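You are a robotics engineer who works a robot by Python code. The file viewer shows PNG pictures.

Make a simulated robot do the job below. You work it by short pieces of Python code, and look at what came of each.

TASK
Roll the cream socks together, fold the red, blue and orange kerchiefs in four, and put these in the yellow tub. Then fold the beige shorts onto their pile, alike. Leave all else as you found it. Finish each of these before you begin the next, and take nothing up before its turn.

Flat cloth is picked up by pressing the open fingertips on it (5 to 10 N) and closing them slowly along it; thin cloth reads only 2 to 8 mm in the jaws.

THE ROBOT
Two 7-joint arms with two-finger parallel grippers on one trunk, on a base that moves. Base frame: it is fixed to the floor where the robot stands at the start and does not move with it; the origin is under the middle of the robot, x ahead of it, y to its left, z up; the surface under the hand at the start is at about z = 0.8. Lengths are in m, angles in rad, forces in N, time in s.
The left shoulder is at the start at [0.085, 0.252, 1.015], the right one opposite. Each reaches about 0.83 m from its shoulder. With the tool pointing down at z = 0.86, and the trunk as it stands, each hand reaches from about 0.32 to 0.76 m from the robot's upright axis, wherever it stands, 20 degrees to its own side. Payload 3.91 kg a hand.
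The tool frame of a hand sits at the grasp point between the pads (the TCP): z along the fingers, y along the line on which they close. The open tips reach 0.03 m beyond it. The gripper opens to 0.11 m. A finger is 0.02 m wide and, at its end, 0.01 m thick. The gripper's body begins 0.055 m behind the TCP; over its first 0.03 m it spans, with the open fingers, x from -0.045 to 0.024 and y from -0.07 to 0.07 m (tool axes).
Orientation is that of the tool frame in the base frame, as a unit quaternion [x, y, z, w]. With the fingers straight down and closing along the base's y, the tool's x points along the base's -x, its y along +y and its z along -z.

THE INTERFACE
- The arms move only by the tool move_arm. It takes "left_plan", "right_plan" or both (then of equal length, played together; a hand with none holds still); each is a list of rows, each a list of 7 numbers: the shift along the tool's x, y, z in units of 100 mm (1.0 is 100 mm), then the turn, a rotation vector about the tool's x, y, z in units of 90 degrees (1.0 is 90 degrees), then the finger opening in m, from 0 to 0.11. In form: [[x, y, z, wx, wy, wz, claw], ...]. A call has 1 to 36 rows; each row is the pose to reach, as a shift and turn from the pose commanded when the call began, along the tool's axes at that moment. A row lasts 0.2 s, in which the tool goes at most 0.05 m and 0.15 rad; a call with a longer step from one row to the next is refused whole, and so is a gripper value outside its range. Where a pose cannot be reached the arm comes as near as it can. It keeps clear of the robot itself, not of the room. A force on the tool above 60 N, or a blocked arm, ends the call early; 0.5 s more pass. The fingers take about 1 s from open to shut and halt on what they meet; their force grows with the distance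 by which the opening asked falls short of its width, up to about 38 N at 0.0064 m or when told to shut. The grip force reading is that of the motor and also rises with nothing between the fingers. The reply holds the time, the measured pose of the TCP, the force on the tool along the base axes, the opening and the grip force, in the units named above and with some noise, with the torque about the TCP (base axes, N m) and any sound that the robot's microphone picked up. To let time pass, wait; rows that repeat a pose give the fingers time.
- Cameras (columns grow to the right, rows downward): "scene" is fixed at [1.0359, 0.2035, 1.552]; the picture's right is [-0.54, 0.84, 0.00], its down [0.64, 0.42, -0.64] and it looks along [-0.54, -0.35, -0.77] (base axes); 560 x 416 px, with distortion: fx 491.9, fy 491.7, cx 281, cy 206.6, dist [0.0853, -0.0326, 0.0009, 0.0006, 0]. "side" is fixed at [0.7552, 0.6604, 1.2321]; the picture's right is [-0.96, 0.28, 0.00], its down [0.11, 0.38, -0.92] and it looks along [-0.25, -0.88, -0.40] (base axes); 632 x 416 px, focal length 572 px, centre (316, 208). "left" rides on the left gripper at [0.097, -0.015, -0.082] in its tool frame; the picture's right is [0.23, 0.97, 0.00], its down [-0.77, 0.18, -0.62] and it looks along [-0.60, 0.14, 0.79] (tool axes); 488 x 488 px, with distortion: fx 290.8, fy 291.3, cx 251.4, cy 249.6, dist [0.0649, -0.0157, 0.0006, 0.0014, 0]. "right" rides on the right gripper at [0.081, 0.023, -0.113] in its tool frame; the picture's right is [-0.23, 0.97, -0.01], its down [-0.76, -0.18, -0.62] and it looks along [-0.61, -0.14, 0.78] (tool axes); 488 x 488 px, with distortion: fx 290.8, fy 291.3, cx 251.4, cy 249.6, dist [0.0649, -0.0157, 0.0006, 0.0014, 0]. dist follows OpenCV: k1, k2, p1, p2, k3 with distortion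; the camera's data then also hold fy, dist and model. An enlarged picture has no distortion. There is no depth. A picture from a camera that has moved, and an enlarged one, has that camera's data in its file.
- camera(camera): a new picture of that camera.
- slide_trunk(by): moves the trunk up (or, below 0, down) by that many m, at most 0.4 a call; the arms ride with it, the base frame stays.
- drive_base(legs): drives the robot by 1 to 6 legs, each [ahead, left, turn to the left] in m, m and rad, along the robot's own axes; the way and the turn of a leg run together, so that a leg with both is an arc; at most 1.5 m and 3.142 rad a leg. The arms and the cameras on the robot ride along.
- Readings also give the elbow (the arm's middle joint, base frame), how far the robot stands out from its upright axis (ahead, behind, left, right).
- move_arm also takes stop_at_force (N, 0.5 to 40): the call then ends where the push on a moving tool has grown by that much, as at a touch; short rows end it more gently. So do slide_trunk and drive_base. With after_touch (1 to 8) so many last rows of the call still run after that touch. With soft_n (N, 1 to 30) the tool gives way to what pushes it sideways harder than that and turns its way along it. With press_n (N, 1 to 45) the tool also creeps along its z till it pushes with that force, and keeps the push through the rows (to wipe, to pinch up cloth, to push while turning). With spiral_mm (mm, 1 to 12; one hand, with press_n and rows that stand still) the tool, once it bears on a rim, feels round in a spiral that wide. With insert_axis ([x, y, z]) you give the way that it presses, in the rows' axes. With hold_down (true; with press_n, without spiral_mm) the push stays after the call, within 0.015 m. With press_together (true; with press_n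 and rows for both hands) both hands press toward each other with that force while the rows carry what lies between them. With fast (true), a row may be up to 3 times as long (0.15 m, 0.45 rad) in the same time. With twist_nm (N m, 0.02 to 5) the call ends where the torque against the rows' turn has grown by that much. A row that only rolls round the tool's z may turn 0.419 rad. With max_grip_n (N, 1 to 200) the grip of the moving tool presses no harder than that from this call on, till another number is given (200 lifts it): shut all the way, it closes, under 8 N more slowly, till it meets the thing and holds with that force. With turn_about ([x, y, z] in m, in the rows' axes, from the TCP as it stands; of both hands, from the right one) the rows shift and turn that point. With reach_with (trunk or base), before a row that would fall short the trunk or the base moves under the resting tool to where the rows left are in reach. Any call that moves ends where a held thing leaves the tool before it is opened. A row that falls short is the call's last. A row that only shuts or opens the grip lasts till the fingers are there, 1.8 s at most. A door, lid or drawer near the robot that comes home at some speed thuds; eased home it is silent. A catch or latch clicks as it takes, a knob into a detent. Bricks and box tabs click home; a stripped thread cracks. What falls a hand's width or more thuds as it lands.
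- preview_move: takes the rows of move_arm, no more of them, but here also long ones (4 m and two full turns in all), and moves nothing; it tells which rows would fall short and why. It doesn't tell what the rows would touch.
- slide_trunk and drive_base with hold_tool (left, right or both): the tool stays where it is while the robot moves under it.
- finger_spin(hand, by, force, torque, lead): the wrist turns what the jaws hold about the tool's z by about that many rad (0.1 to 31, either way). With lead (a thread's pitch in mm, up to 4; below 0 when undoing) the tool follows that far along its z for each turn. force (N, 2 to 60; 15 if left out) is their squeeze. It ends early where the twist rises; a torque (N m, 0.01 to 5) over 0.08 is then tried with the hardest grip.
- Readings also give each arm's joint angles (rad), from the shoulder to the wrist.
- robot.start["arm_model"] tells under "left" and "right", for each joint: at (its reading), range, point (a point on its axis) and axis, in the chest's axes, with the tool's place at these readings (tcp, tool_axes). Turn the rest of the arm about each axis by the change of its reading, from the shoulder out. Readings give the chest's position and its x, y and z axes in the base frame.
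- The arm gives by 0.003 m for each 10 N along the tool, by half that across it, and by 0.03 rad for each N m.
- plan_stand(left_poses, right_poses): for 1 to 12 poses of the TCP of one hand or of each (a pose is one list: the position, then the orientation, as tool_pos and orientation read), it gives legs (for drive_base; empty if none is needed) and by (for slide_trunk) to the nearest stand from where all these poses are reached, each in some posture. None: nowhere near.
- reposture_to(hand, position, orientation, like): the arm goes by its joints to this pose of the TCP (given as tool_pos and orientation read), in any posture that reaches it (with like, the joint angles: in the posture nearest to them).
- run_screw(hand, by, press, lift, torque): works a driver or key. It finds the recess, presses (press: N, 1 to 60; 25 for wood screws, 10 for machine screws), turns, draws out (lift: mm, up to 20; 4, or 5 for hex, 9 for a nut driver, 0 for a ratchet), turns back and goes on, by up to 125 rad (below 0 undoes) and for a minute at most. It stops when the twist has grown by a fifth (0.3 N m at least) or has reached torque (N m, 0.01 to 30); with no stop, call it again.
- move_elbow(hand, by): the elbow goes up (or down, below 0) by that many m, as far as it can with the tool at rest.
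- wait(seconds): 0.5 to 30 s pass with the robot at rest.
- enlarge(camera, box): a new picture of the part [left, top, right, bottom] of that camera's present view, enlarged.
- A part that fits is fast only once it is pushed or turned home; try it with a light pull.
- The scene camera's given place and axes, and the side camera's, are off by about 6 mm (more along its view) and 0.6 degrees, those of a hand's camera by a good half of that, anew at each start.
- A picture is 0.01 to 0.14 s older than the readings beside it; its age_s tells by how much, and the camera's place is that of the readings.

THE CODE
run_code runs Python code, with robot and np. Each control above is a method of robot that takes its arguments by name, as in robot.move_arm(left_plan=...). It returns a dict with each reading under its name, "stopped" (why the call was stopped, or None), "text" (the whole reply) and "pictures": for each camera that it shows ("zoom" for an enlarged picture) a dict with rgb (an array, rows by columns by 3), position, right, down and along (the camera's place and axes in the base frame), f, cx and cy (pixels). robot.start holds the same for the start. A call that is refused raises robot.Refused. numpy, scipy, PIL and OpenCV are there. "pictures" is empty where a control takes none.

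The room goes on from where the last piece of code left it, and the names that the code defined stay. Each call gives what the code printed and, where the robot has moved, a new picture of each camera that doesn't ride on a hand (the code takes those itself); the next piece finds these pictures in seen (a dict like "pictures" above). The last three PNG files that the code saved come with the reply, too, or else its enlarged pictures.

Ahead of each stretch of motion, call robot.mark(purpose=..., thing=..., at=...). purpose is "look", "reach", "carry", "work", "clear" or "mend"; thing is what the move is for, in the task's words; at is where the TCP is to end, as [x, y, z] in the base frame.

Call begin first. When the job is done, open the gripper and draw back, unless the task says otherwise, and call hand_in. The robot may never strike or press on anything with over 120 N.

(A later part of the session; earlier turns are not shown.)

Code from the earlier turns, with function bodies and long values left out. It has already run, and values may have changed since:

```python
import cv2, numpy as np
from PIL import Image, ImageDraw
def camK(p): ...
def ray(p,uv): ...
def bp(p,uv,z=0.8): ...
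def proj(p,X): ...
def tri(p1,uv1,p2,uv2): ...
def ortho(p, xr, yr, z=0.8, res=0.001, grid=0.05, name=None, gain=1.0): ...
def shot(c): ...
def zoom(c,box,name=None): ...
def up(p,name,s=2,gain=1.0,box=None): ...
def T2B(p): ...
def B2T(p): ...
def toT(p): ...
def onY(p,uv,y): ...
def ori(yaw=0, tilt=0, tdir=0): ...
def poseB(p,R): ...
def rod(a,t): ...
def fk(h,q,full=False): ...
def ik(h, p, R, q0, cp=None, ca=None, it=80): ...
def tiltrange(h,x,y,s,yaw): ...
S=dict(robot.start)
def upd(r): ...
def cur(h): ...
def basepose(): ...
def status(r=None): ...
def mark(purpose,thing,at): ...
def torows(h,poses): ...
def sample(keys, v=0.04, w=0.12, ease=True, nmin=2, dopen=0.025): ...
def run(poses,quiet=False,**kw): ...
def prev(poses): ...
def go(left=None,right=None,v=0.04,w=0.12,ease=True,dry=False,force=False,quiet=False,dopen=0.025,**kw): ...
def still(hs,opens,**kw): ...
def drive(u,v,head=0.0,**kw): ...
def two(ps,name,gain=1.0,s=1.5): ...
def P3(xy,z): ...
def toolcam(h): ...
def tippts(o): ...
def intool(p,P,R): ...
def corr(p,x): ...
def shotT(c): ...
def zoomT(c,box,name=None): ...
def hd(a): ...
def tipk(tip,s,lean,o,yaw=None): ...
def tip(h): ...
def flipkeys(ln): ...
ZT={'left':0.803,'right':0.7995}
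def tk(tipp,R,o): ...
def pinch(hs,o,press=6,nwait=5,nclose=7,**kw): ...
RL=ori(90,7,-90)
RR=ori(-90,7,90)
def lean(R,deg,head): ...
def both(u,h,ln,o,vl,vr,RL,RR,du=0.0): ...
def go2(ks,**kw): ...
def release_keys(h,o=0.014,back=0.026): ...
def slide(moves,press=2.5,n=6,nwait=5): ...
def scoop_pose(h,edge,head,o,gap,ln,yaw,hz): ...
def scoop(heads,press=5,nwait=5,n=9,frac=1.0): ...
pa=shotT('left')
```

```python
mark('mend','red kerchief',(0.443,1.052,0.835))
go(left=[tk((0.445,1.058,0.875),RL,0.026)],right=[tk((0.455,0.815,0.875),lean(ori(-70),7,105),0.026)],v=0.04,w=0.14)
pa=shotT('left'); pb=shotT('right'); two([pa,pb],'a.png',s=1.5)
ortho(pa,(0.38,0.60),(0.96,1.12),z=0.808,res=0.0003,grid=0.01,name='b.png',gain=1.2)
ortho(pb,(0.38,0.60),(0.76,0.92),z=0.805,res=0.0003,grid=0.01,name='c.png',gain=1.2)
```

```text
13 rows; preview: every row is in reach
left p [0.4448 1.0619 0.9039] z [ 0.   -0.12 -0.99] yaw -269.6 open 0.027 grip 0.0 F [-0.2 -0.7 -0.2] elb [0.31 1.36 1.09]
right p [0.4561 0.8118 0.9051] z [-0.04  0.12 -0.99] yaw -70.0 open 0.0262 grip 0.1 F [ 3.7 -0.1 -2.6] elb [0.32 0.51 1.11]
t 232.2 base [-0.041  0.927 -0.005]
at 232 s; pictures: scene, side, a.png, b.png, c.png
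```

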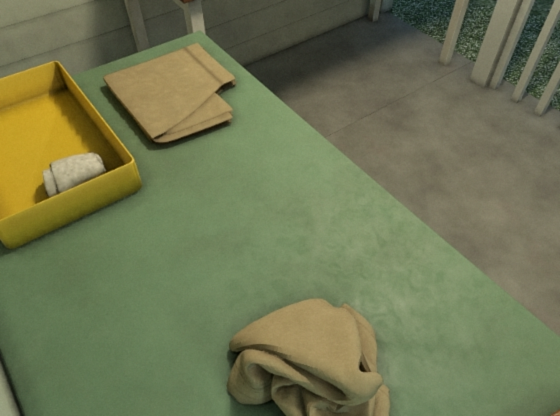

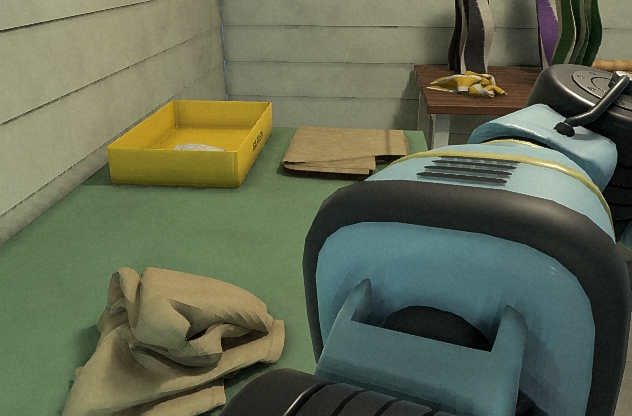

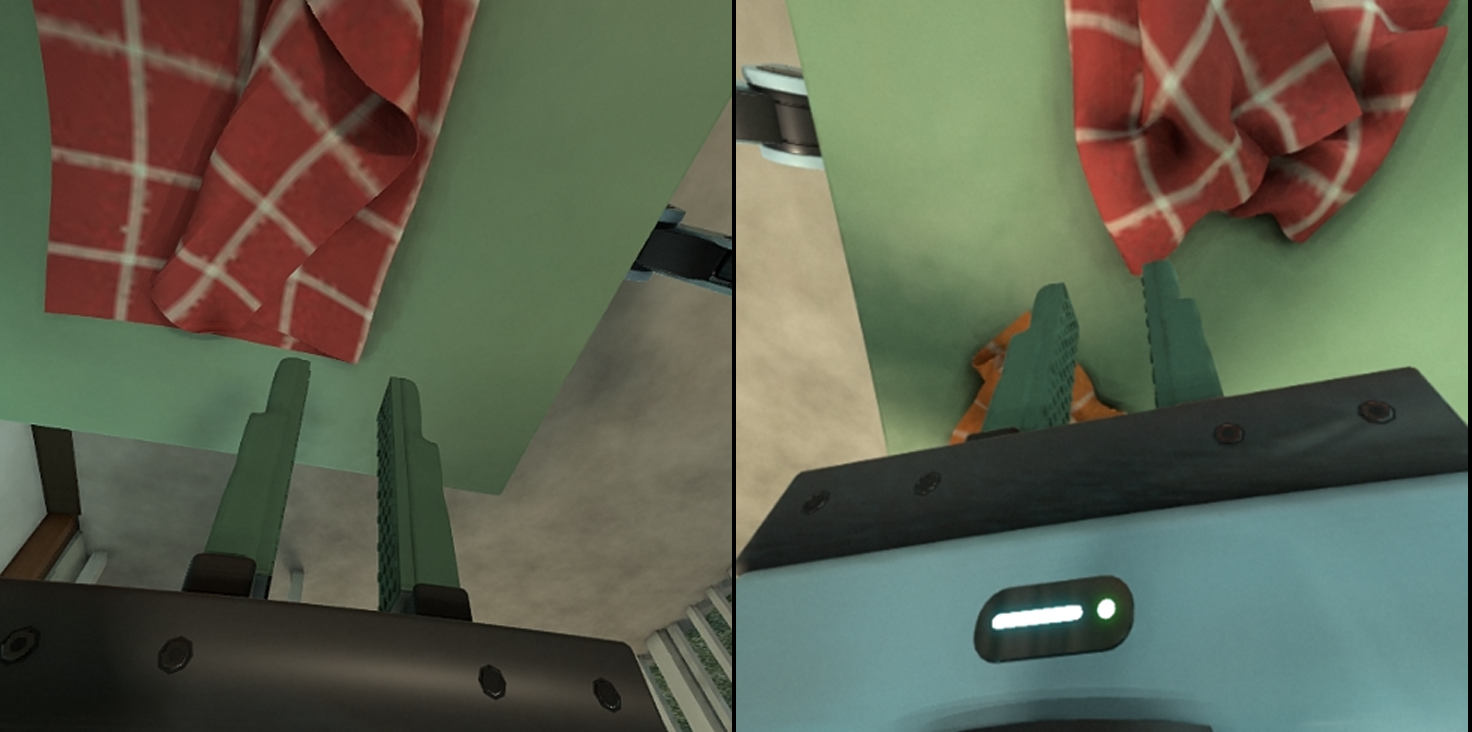

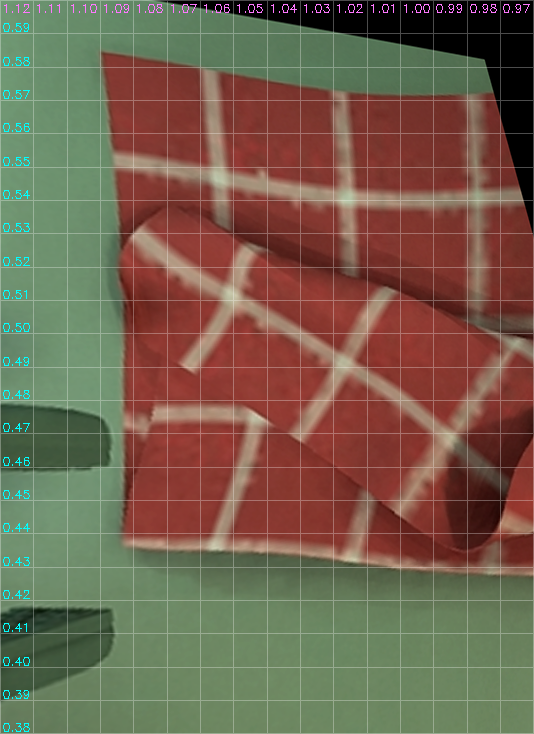

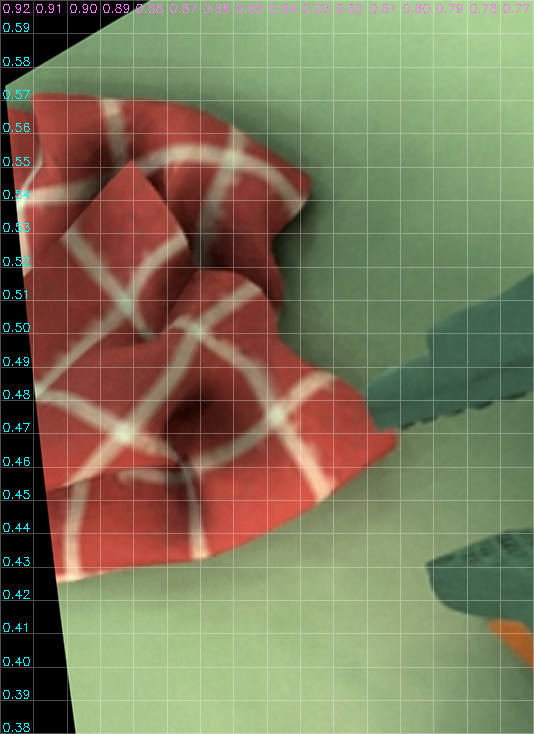

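```python
cL=np.array([0.434,1.056,0])+0.009*hd(-3); cR=np.array([0.449,0.823,0])+0.007*hd(33)
RL1=ori(87,7,-93); RR1=ori(-57,7,123)
go(left=[tk(P3(cL,0.83),RL1,0.026),tk(P3(cL,0.811),RL1,0.026)],right=[tk(P3(cR,0.83),RR1,0.026),tk(P3(cR,0.807),RR1,0.026)],v=[0.025,0.015],quiet=True)
pinch(['left','right'],0.026,press=4,nwait=4,nclose=6)
pa=shotT('left'); pb=shotT('right'); two([pa,pb],'a.png',s=1.5)
```

```text
5 rows; preview: every row is in reach
STOPPED: stopped in row 9 (right hand): the held thing left the tool; the commanded pose is now the measured one
left p [0.4434 1.0578 0.8355] z [-0.   -0.12 -0.99] yaw 86.8 open 0.004 grip 0.0 F [-0.5 -0.2  1.3] elb [0.32 1.36 1.05]
right p [0.4566 0.8244 0.8308] z [-0.06  0.1  -0.99] yaw -57.3 open 0.004 grip 0.0 F [ 3.3  0.  -1.4] elb [0.34 0.53 1.07]
t 241.5 base [-0.041  0.927 -0.005]
at 242 s; pictures: scene, side, a.png
```

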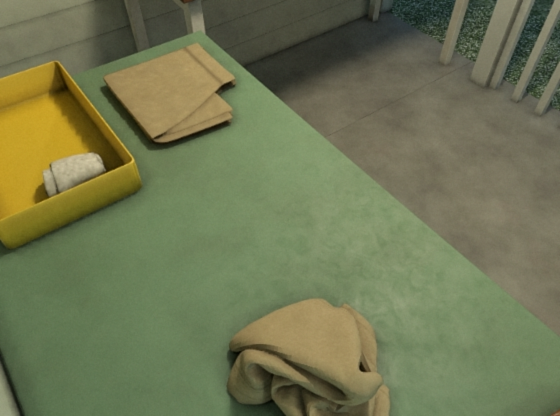

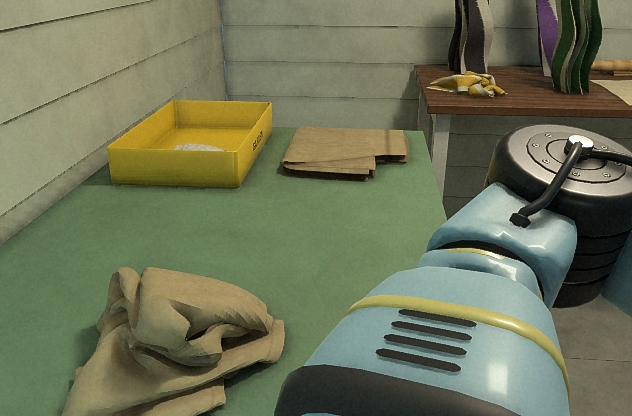

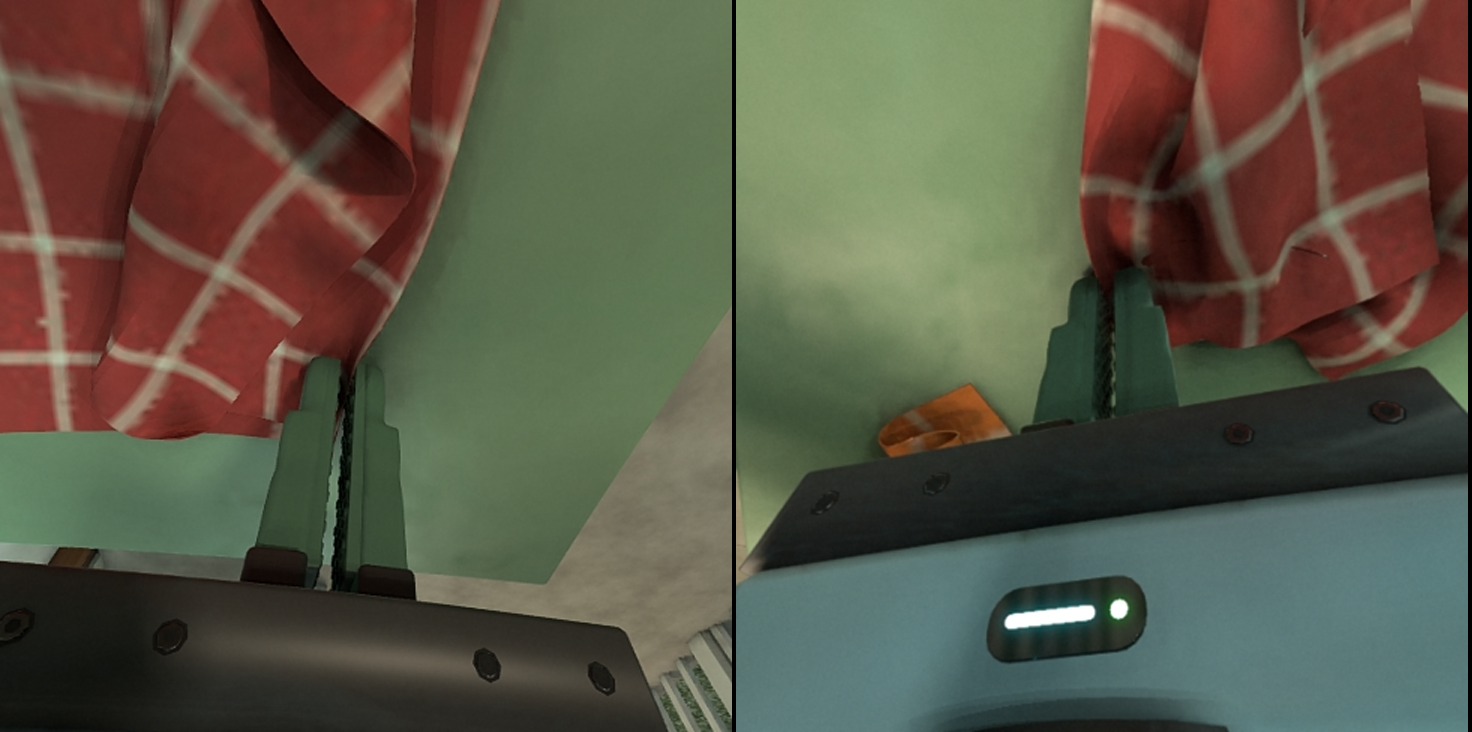

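```python
r=still(['left','right'],[0.0],press_n=3)
pa=shotT('left'); pb=shotT('right'); two([pa,pb],'a.png',s=1.5)
```

```text
left p [0.4432 1.0577 0.8354] z [-0.   -0.11 -0.99] yaw 86.8 open 0.0018 grip 37.8 F [ 0.4 -0.5  4.5] elb [0.32 1.36 1.05]
right p [0.4573 0.825  0.8305] z [-0.06  0.1  -0.99] yaw -57.2 open 0.002 grip 37.4 F [ 2.9 -0.6  2.2] elb [0.34 0.53 1.07]
t 242.6 base [-0.041  0.927 -0.005]
at 243 s; pictures: scene, side, a.png
```

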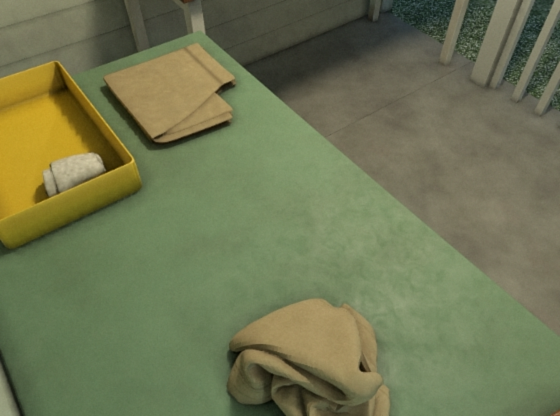

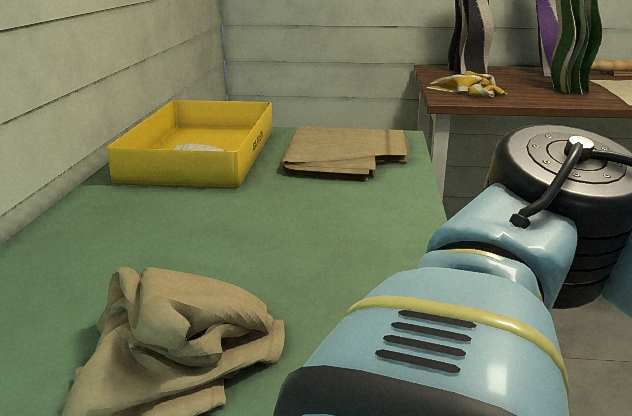

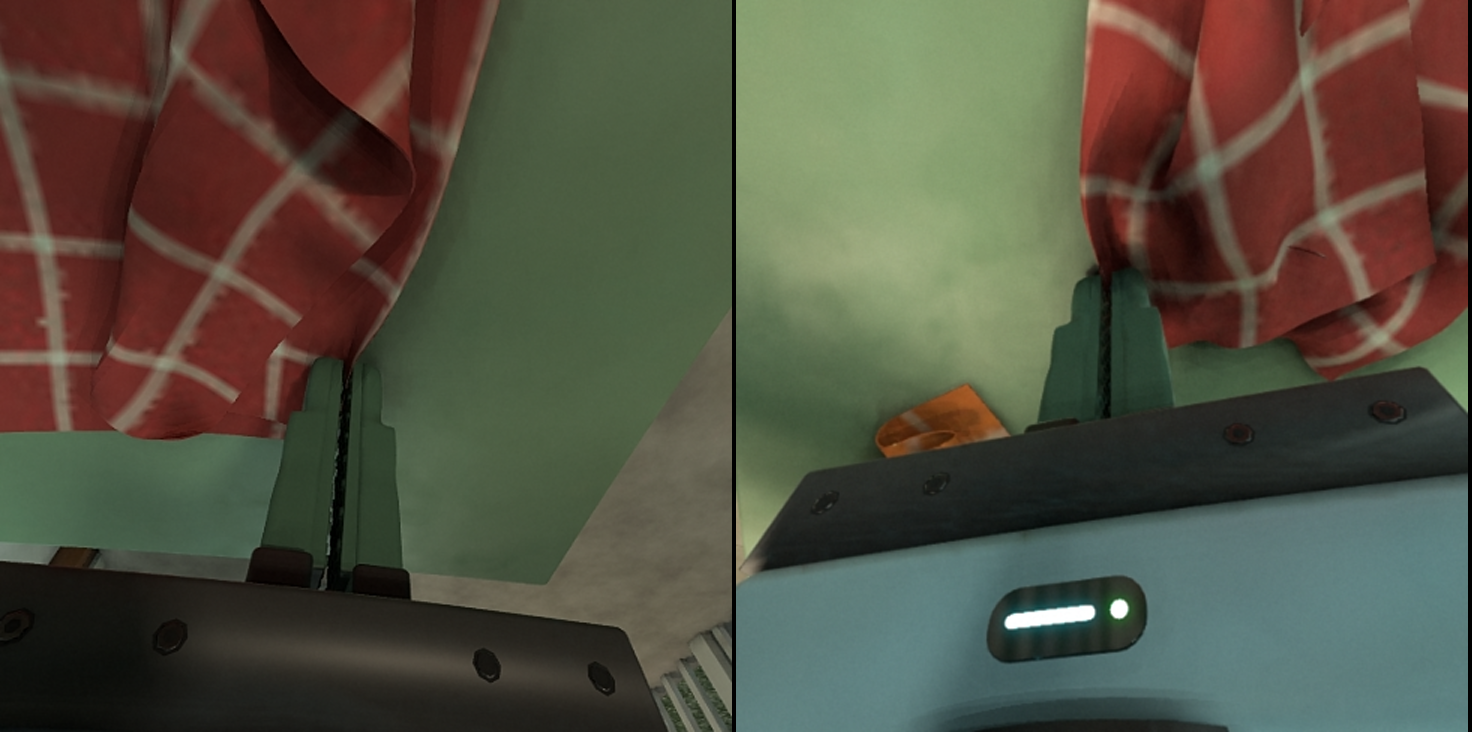

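```python
vl,vr=1.062,0.825
go2([both(0.47,0.06,0,0,1.058,0.827,RL,ori(-75,7,100)),both(0.585,0.168,0,0,vl,vr,RL,RR)],v=0.028)
pa=shotT('left'); pb=shotT('right'); two([pa,pb],'a.png',s=1.5)
```

```text
10 rows; preview: every row is in reach
left p [0.585  1.0662 1.0007] z [-0.   -0.12 -0.99] yaw 89.8 open 0.0018 grip 38.0 F [-0.8 -0.9 -0.3] elb [0.35 1.27 1.12]
right p [0.585  0.8218 0.9946] z [-0.    0.12 -0.99] yaw -90.3 open 0.002 grip 37.9 F [ 4.4  0.  -3.5] elb [0.35 0.61 1.13]
t 245.0 base [-0.041  0.927 -0.005]
at 246 s; pictures: scene, side, a.png
```

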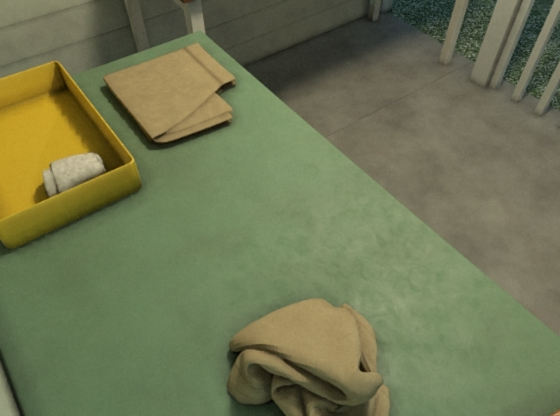

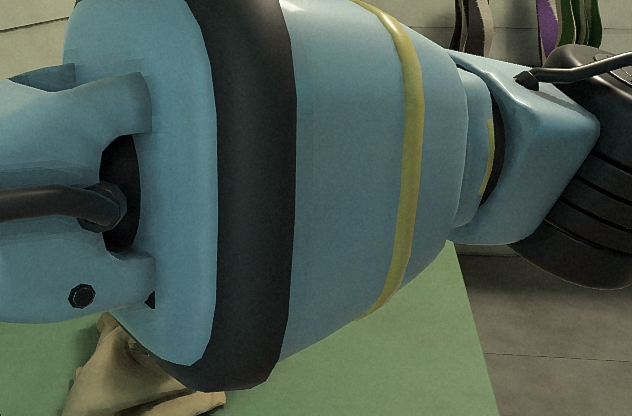

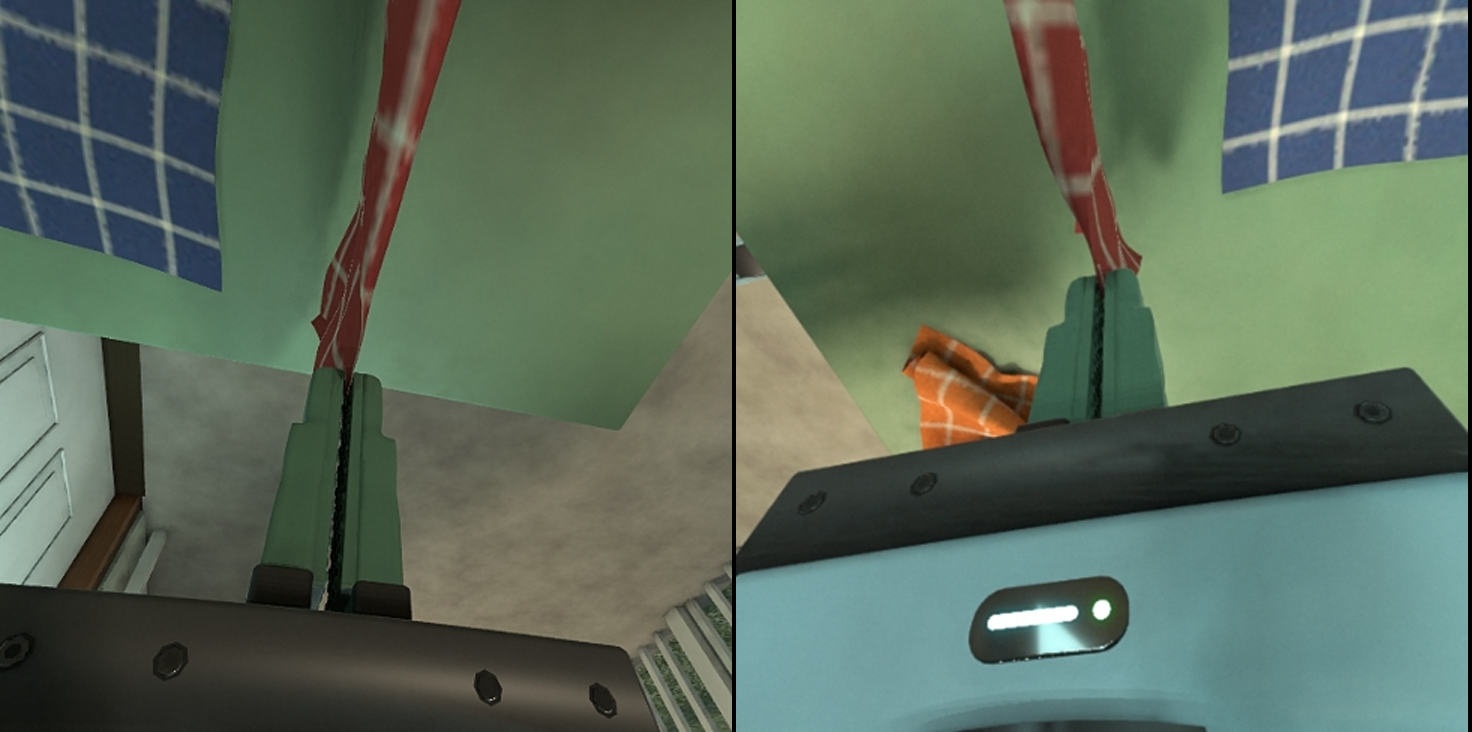

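```python
def prevkeys(left=None,right=None):
    ps=sample({h:k for h,k in(('left',left),('right',right)) if k is not None},0.045,0.14,False); return prev(ps)
def fold2keys(c,a,lnF=7,lnN=10,sep=0.135,far='left',side=1,endlean=30):
    # c: middle of the strip, a: heading of the pinch line (near -> far); lay towards heading a+90*side
    d=hd(a); e=hd(a+90*side); near='right' if far=='left' else 'left'
    RF=ori(a+180,lnF,a+180); RN=ori(a,lnN,a)
    out={far:[],near:[]}
    for s,h,ln in[(0,0.06,0),(0,0.0,0),(-0.02,0.06,0),(-0.07,0.15,0),(-0.05,0.125,3),(0.01,0.066,endlean/2),(0.07,0.012,endlean)]:
        for hand,R,sg in((far,RF,1),(near,RN,-1)):
            out[hand].append(tk(P3(P3(c,0)+sg*sep/2*d+s*e,ZT[hand]+h),lean(R,ln,a-90*side),0))
    return out
for a in(20,30):
  for c in[(0.50,0.93),(0.50,0.90)]:
    k=fold2keys(c,a); print(a,c)
    prevkeys(left=[tk((0.56,1.08,0.92),ori(150),0)]+k['left'],right=[tk((0.46,0.8,0.92),ori(-20),0)]+k['right'])
```

```text
20 (0.5, 0.93)
31 rows; preview: left hand would fall short: row 24, 25 (row 24: the arm would meet the robot's body; short by 0.007 m and 0.0 rad; another posture of the arm reaches the last pose; with reach_with the robot looks for a place from which the rows are in reach)
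20 (0.5, 0.9)
31 rows; preview: left hand would fall short: row 24, 25, 26 (row 24: the arm would meet the robot's body; short by 0.038 m and 0.0 rad; another posture of the arm reaches the last pose; with reach_with the robot looks for a place from which the rows are in reach)
30 (0.5, 0.93)
32 rows; preview: left hand would fall short: row 26 (row 26: the arm would meet the robot's body; short by 0.018 m and 0.0 rad; another posture of the arm reaches the last pose; with reach_with the robot looks for a place from which the rows are in reach)
30 (0.5, 0.9)
32 rows; preview: left hand would fall short: row 25, 26, 27 (row 25: the arm would meet the robot's body; short by 0.015 m and 0.0 rad; another posture of the arm reaches the last pose; with reach_with the robot looks for a place from which the rows are in reach)
at 247 s; pictures: scene, side
```

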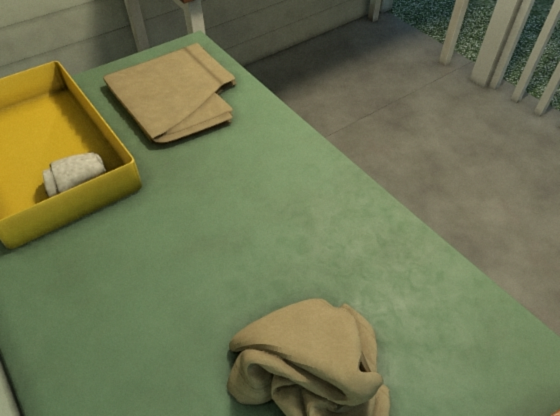

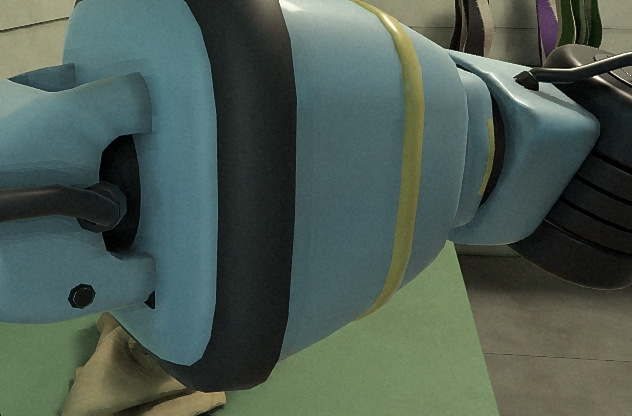

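```python
def fold2keys(c,a,lnF=7,lnN=10,sep=0.135,far='left',side=1,endlean=30,s0=-0.02):
    d=hd(a); e=hd(a+90*side); near='right' if far=='left' else 'left'
    RF=ori(a+180,lnF,a+180); RN=ori(a,lnN,a)
    out={far:[],near:[]}
    for s,h,ln in[(0,0.06,0),(0,0.0,0),(s0/3,0.06,0),(s0,0.148,0),(s0+0.02,0.125,3),(s0+0.08,0.066,endlean/2),(s0+0.14,0.012,endlean)]:
        for hand,R,sg in((far,RF,1),(near,RN,-1)):
            out[hand].append(tk(P3(P3(c,0)+sg*sep/2*d+s*e,ZT[hand]+h),lean(R,ln,a-90*side),0))
    return out
for a in(0,10,20):
  for c,s0 in[((0.50,0.93),-0.03),((0.49,0.94),-0.04)]:
    k=fold2keys(c,a,lnF=5,lnN=12,s0=s0); print(a,c)
    prevkeys(left=[tk((0.56,1.08,0.92),ori(150),0)]+k['left'],right=[tk((0.46,0.8,0.92),ori(-20),0)]+k['right'])
```

```text
0 (0.5, 0.93)
28 rows; preview: right hand would fall short: row 27, 28 (row 27: the arm would meet the robot's body; short by 0.024 m and 0.07 rad; no clear posture reaches the last pose from here; it does with the base 0.071 m ahead and 0.071 to the left; it does with the tool turned by [0.489, -0.14, 0.087] rad about the base axes; with reach_with the robot looks for a place from which the rows are in reach)
0 (0.49, 0.94)
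27 rows; preview: right hand would fall short: row 26, 27 (row 26: the arm would meet the robot's body; short by 0.012 m and 0.035 rad; no clear posture reaches the last pose from here; it does with the base 0.0 m ahead and 0.1 to the left; it does with the tool turned by [0.489, -0.14, 0.087] rad about the base axes; with reach_with the robot looks for a place from which the rows are in reach)
10 (0.5, 0.93)
27 rows; preview: right hand would fall short: row 27 (row 27: the arm would meet the robot's body; short by 0.029 m and 0.087 rad; no clear posture reaches the last pose from here; it does with the base 0.071 m ahead and 0.071 to the left; it does with the tool turned by [0.262, -0.017, 0.052] rad about the base axes; with reach_with the robot looks for a place from which the rows are in reach)
10 (0.49, 0.94)
27 rows; preview: right hand would fall short: row 27 (row 27: the arm would meet the robot's body; short by 0.029 m and 0.087 rad; no clear posture reaches the last pose from here; it does with the base 0.071 m ahead and 0.071 to the left; it does with the tool turned by [0.262, -0.017, 0.052] rad about the base axes; with reach_with the robot looks for a place from which the rows are in reach)
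20 (0.5, 0.93)
28 rows; preview: right hand would fall short: row 28 (row 28: the arm would meet the robot's body; short by 0.01 m and 0.035 rad; the last pose is in reach with the trunk moved by 0.1 m; with reach_with the robot looks for a place from which the rows are in reach)
20 (0.49, 0.94)
28 rows; preview: right hand would fall short: row 28 (row 28: the arm would meet the robot's body; short by 0.01 m and 0.035 rad; the last pose is in reach with the trunk moved by 0.1 m; with reach_with the robot looks for a place from which the rows are in reach)
at 247 s; pictures: scene, side
```

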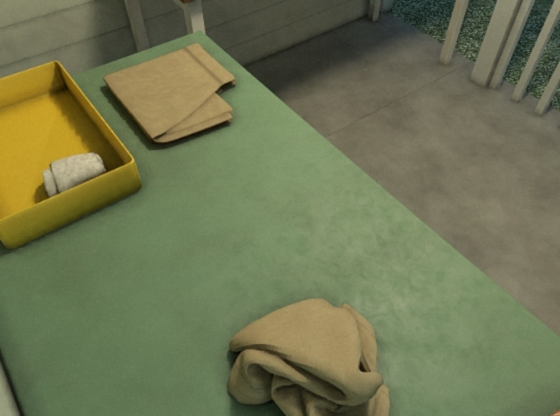

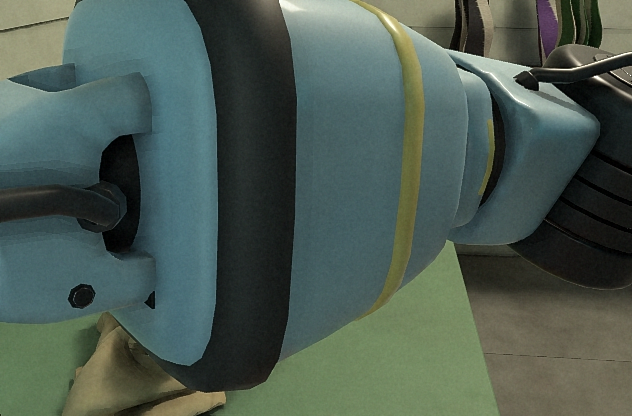

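```python
def pairkeys(c,a,s,h,ln,half,o=0,out=7):
    d=hd(a); e=hd(a+90); c=P3(c,0)
    return (tk(P3(c+s*d+half*e,ZT['left']+0.002+h),lean(ori(a+90,out,a-90),ln,a),o),tk(P3(c+s*d-half*e,ZT['right']+h),lean(ori(a-90,out,a+90),ln,a),o))
c=(0.50,0.94); a=20; half=0.1185
mark('work','red kerchief',(0.40,1.03,0.84))
go2([pairkeys(c,a,0.092,0.152,0,half),pairkeys(c,a,0.072,0.128,4,half),pairkeys(c,a,0.005,0.068,17,half),pairkeys(c,a,-0.06,0.012,31,half-0.0005)],v=[0.022,0.018,0.018,0.018])
pa=shotT('left'); pb=shotT('right'); two([pa,pb],'a.png',s=1.5)
```

```text
17 rows; preview: every row is in reach
left p [0.3885 1.0269 0.8424] z [ 0.52  0.06 -0.85] yaw -249.4 open 0.0018 grip 37.8 F [-0.6 -0.7  0.2] elb [0.34 1.3  1.1 ]
right p [0.4716 0.7994 0.8372] z [ 0.43  0.29 -0.85] yaw -69.6 open 0.0018 grip 38.1 F [ 3.   1.3 -3.1] elb [0.3  0.46 1.07]
t 250.7 base [-0.041  0.927 -0.005]
at 251 s; pictures: scene, side, a.png
```

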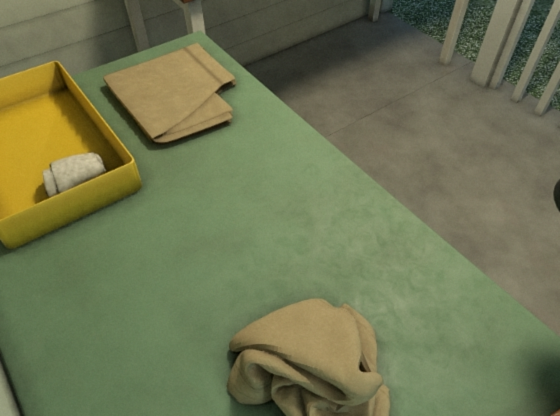

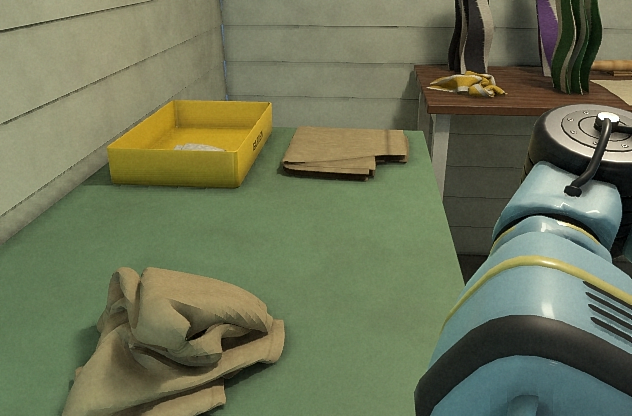

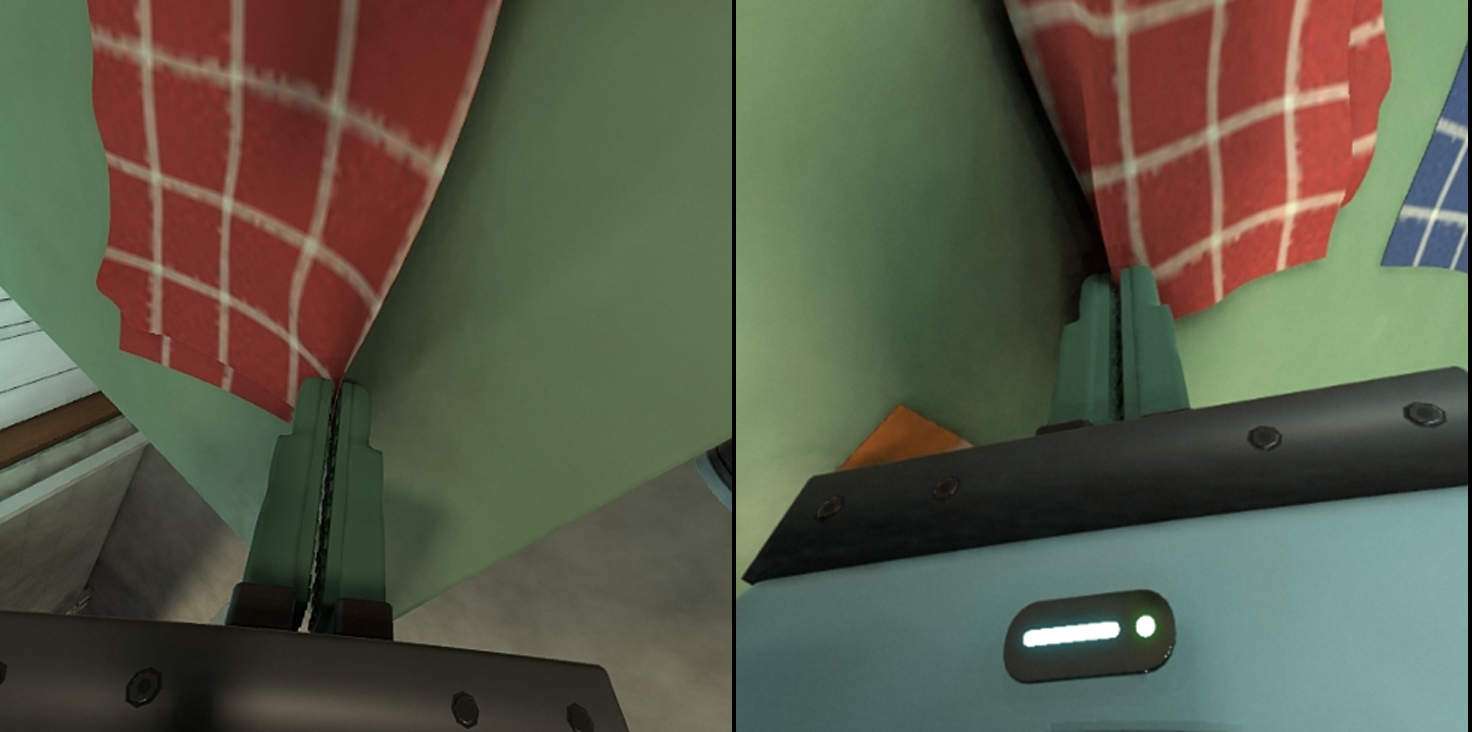

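```python
mark('reach','red kerchief',(0.57,0.965,0.835))
kl=release_keys('left'); kr=release_keys('right')
d=hd(a); RF=ori(a+180,5,a+180); RN=ori(a,12,a); c3=P3(c,0)
go(left=kl+[tk((0.42,1.05,0.90),ori(135),0.04),tk(P3(c3+0.085*d,0.92),RF,0.04)],right=kr+[tk((0.43,0.82,0.89),ori(-45),0.04),tk(P3(c3-0.07*d,0.905),RN,0.04)],v=[0.006,0.015,0.04,0.04],w=0.14,dopen=0.008)
pa=shotT('left'); pb=shotT('right'); two([pa,pb],'a.png',s=1.5)
ortho(pa,(0.35,0.67),(0.74,1.14),z=0.804,res=0.0004,grid=0.02,name='b.png',gain=1.1)
ortho(pb,(0.35,0.67),(0.74,1.14),z=0.802,res=0.0004,grid=0.02,name='c.png',gain=1.1)
```

```text
19 rows; preview: every row is in reach
left p [0.5826 0.9689 0.9504] z [-0.08 -0.03 -1.  ] yaw -160.1 open 0.04 grip 0.1 F [-0.7 -0.4 -0.2] elb [0.37 1.18 1.11]
right p [0.4281 0.9138 0.9341] z [ 0.2   0.07 -0.98] yaw 19.8 open 0.0398 grip 0.0 F [-1.6  0.7  0.4] elb [0.35 0.59 1.14]
t 255.0 base [-0.041  0.927 -0.005]
at 255 s; pictures: scene, side, a.png, b.png, c.png
```

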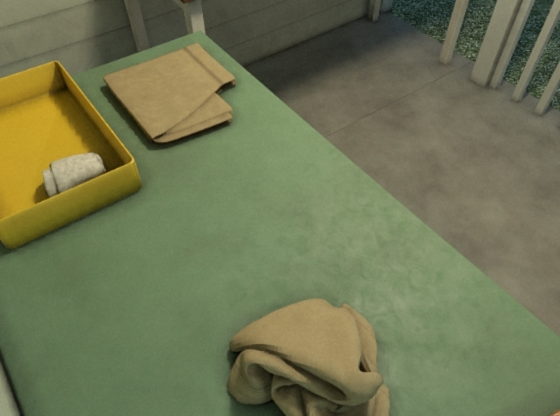

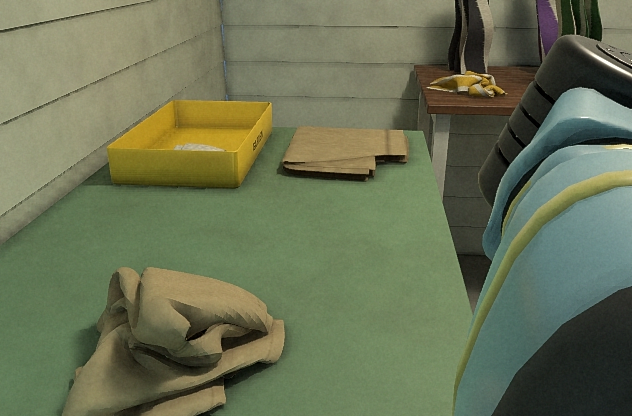

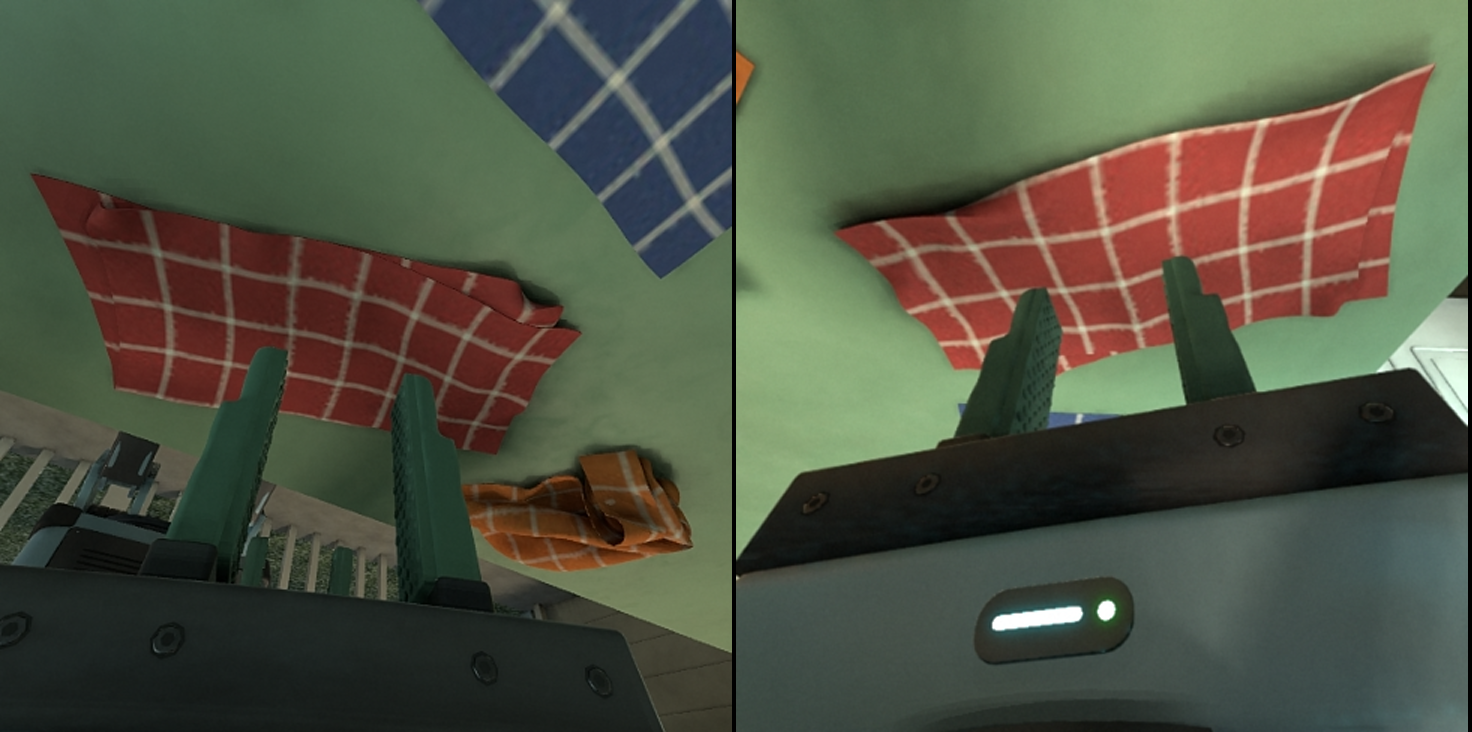

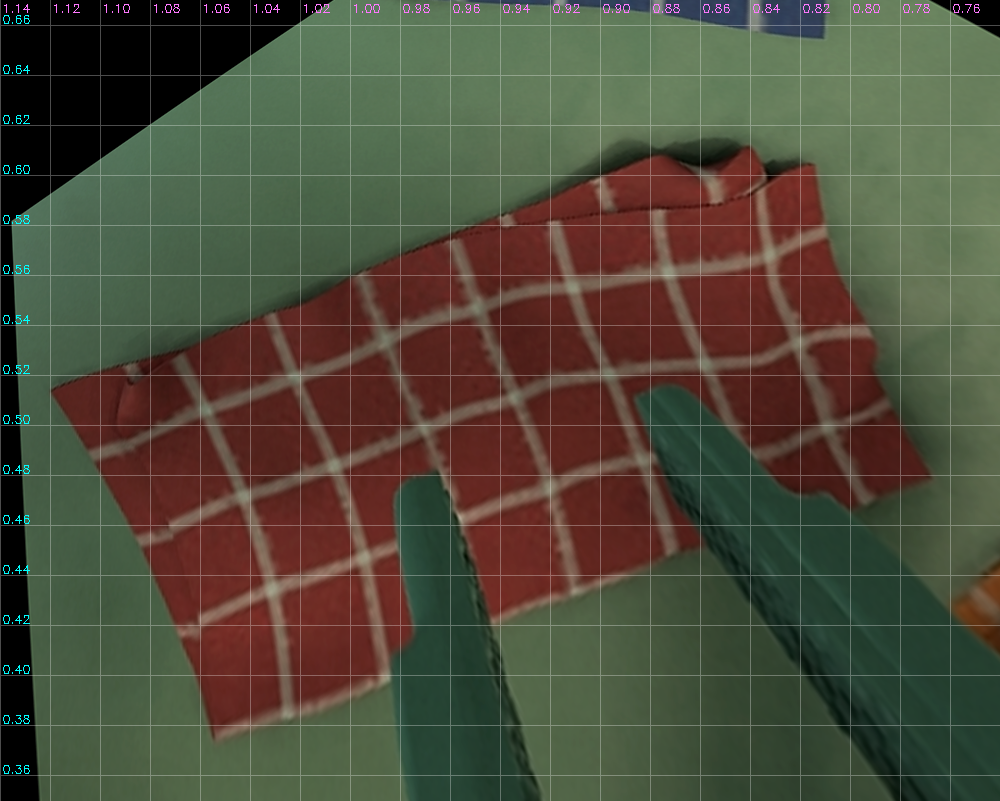

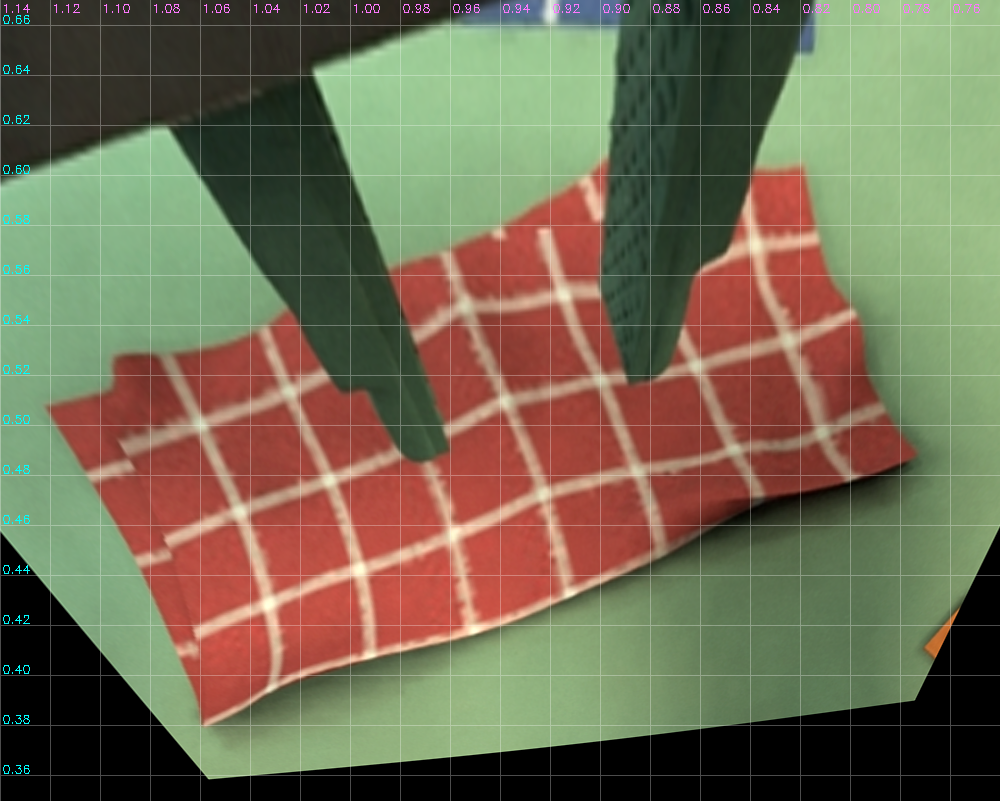

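```python
z1=zoomT('left',[10,100,120,200]); z2=zoomT('left',[280,150,400,260]); z3=zoomT('right',[360,150,450,240])
two([z1,z2,z3],'a.png',gain=1.6,s=1.05)
```

```text
at 255 s; pictures: a.png
```

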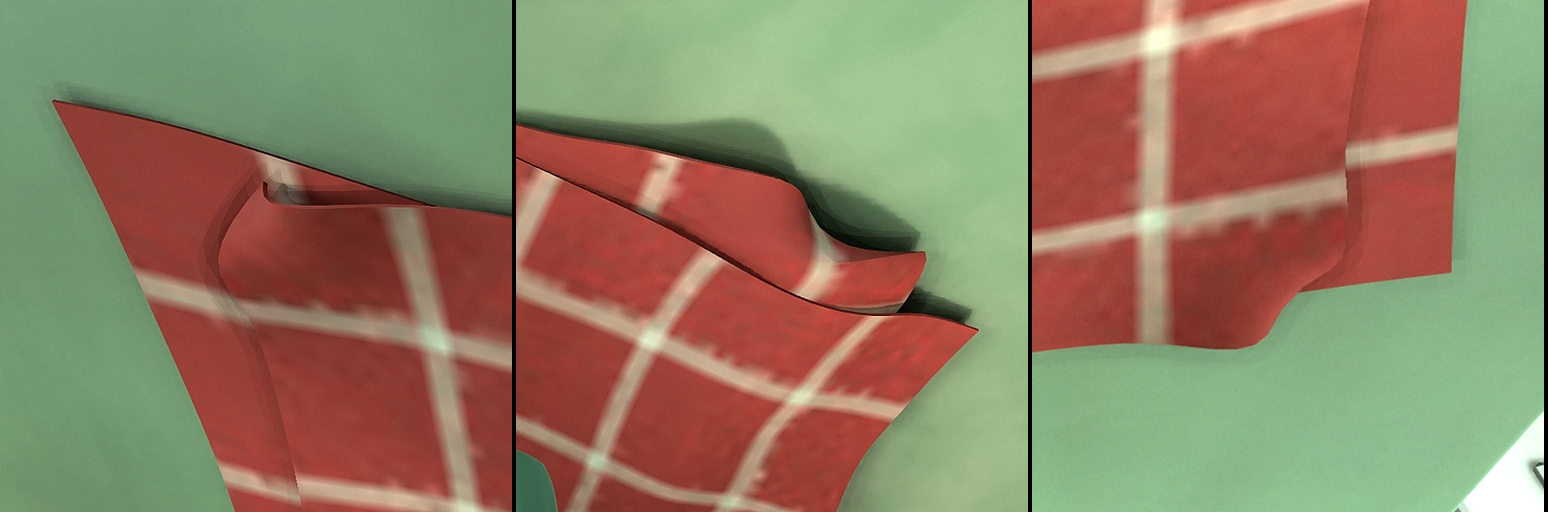

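```python
RF=ori(a+180,7,a+180); RN=ori(a,12,a); e=hd(a+90)
s0=np.array([0.574,0.959,0])-0.016*d; gN=np.array([0.445,0.917,0])
mark('work','red kerchief',P3(s0,0.835))
go(left=[tk(P3(s0,0.84),RF,0.04),tk(P3(s0,0.811),RF,0.04)],right=[tk(P3(gN,0.85),RN,0.04),tk(P3(gN,0.822),RN,0.04)],v=[0.03,0.015],quiet=True)
mv=0.014*e-0.012*d
slide({'left':mv[:2]},press=2.5,n=5,nwait=6)
gF=np.array([0.574,0.959,0])+0.014*e-0.012*d
go(left=[tk(tip('left')+[0,0,0.007],RF,0.04),tk(P3(gF,0.813),RF,0.04)],v=0.008,quiet=True)
pa=shotT('left'); pb=shotT('right'); two([pa,pb],'a.png',s=1.5)
def overlay(p,h,xr,yr,z,name,res=0.0002):
    ortho(p,xr,yr,z=z,res=res,grid=0.01,name=name,gain=1.3); im=np.array(Image.open(name)); P,R=cur(h); o=S[h+'_opening']; zt=R.apply([0,0,1])
    for s in(-1,1):
        q=np.array([P+R.apply([x,s*(o/2+t),0.03]) for x,t in((0.01,0),(-0.01,0),(-0.01,0.01),(0.01,0.01))]); q=q+zt*((z-q[:,2].min())/zt[2])
        cv2.polylines(im,[np.c_[(yr[1]-q[:,1])/res,(xr[1]-q[:,0])/res].round().astype(np.int32)],True,(255,255,0),1)
    Image.fromarray(im).save(name)
overlay(pa,'left',(0.51,0.61),(0.90,1.04),0.805,'b.png'); overlay(pb,'right',(0.40,0.50),(0.85,0.99),0.802,'c.png')
```

```text
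7 rows; preview: every row is in reach
left p [0.5459 0.9648 0.8351] z [-0.11 -0.04 -0.99] yaw -160.1 open 0.04 grip 0.7 F [ 0.5 -1.8  2.9] elb [0.37 1.21 1.06]
right p [0.4388 0.9148 0.8517] z [ 0.19  0.07 -0.98] yaw 19.8 open 0.0398 grip 0.2 F [-1.2  0.7  0.3] elb [0.36 0.6  1.1 ]
t 259.2 base [-0.041  0.927 -0.005]
5 rows; preview: every row is in reach
at 261 s; pictures: scene, side, a.png, b.png, c.png
```

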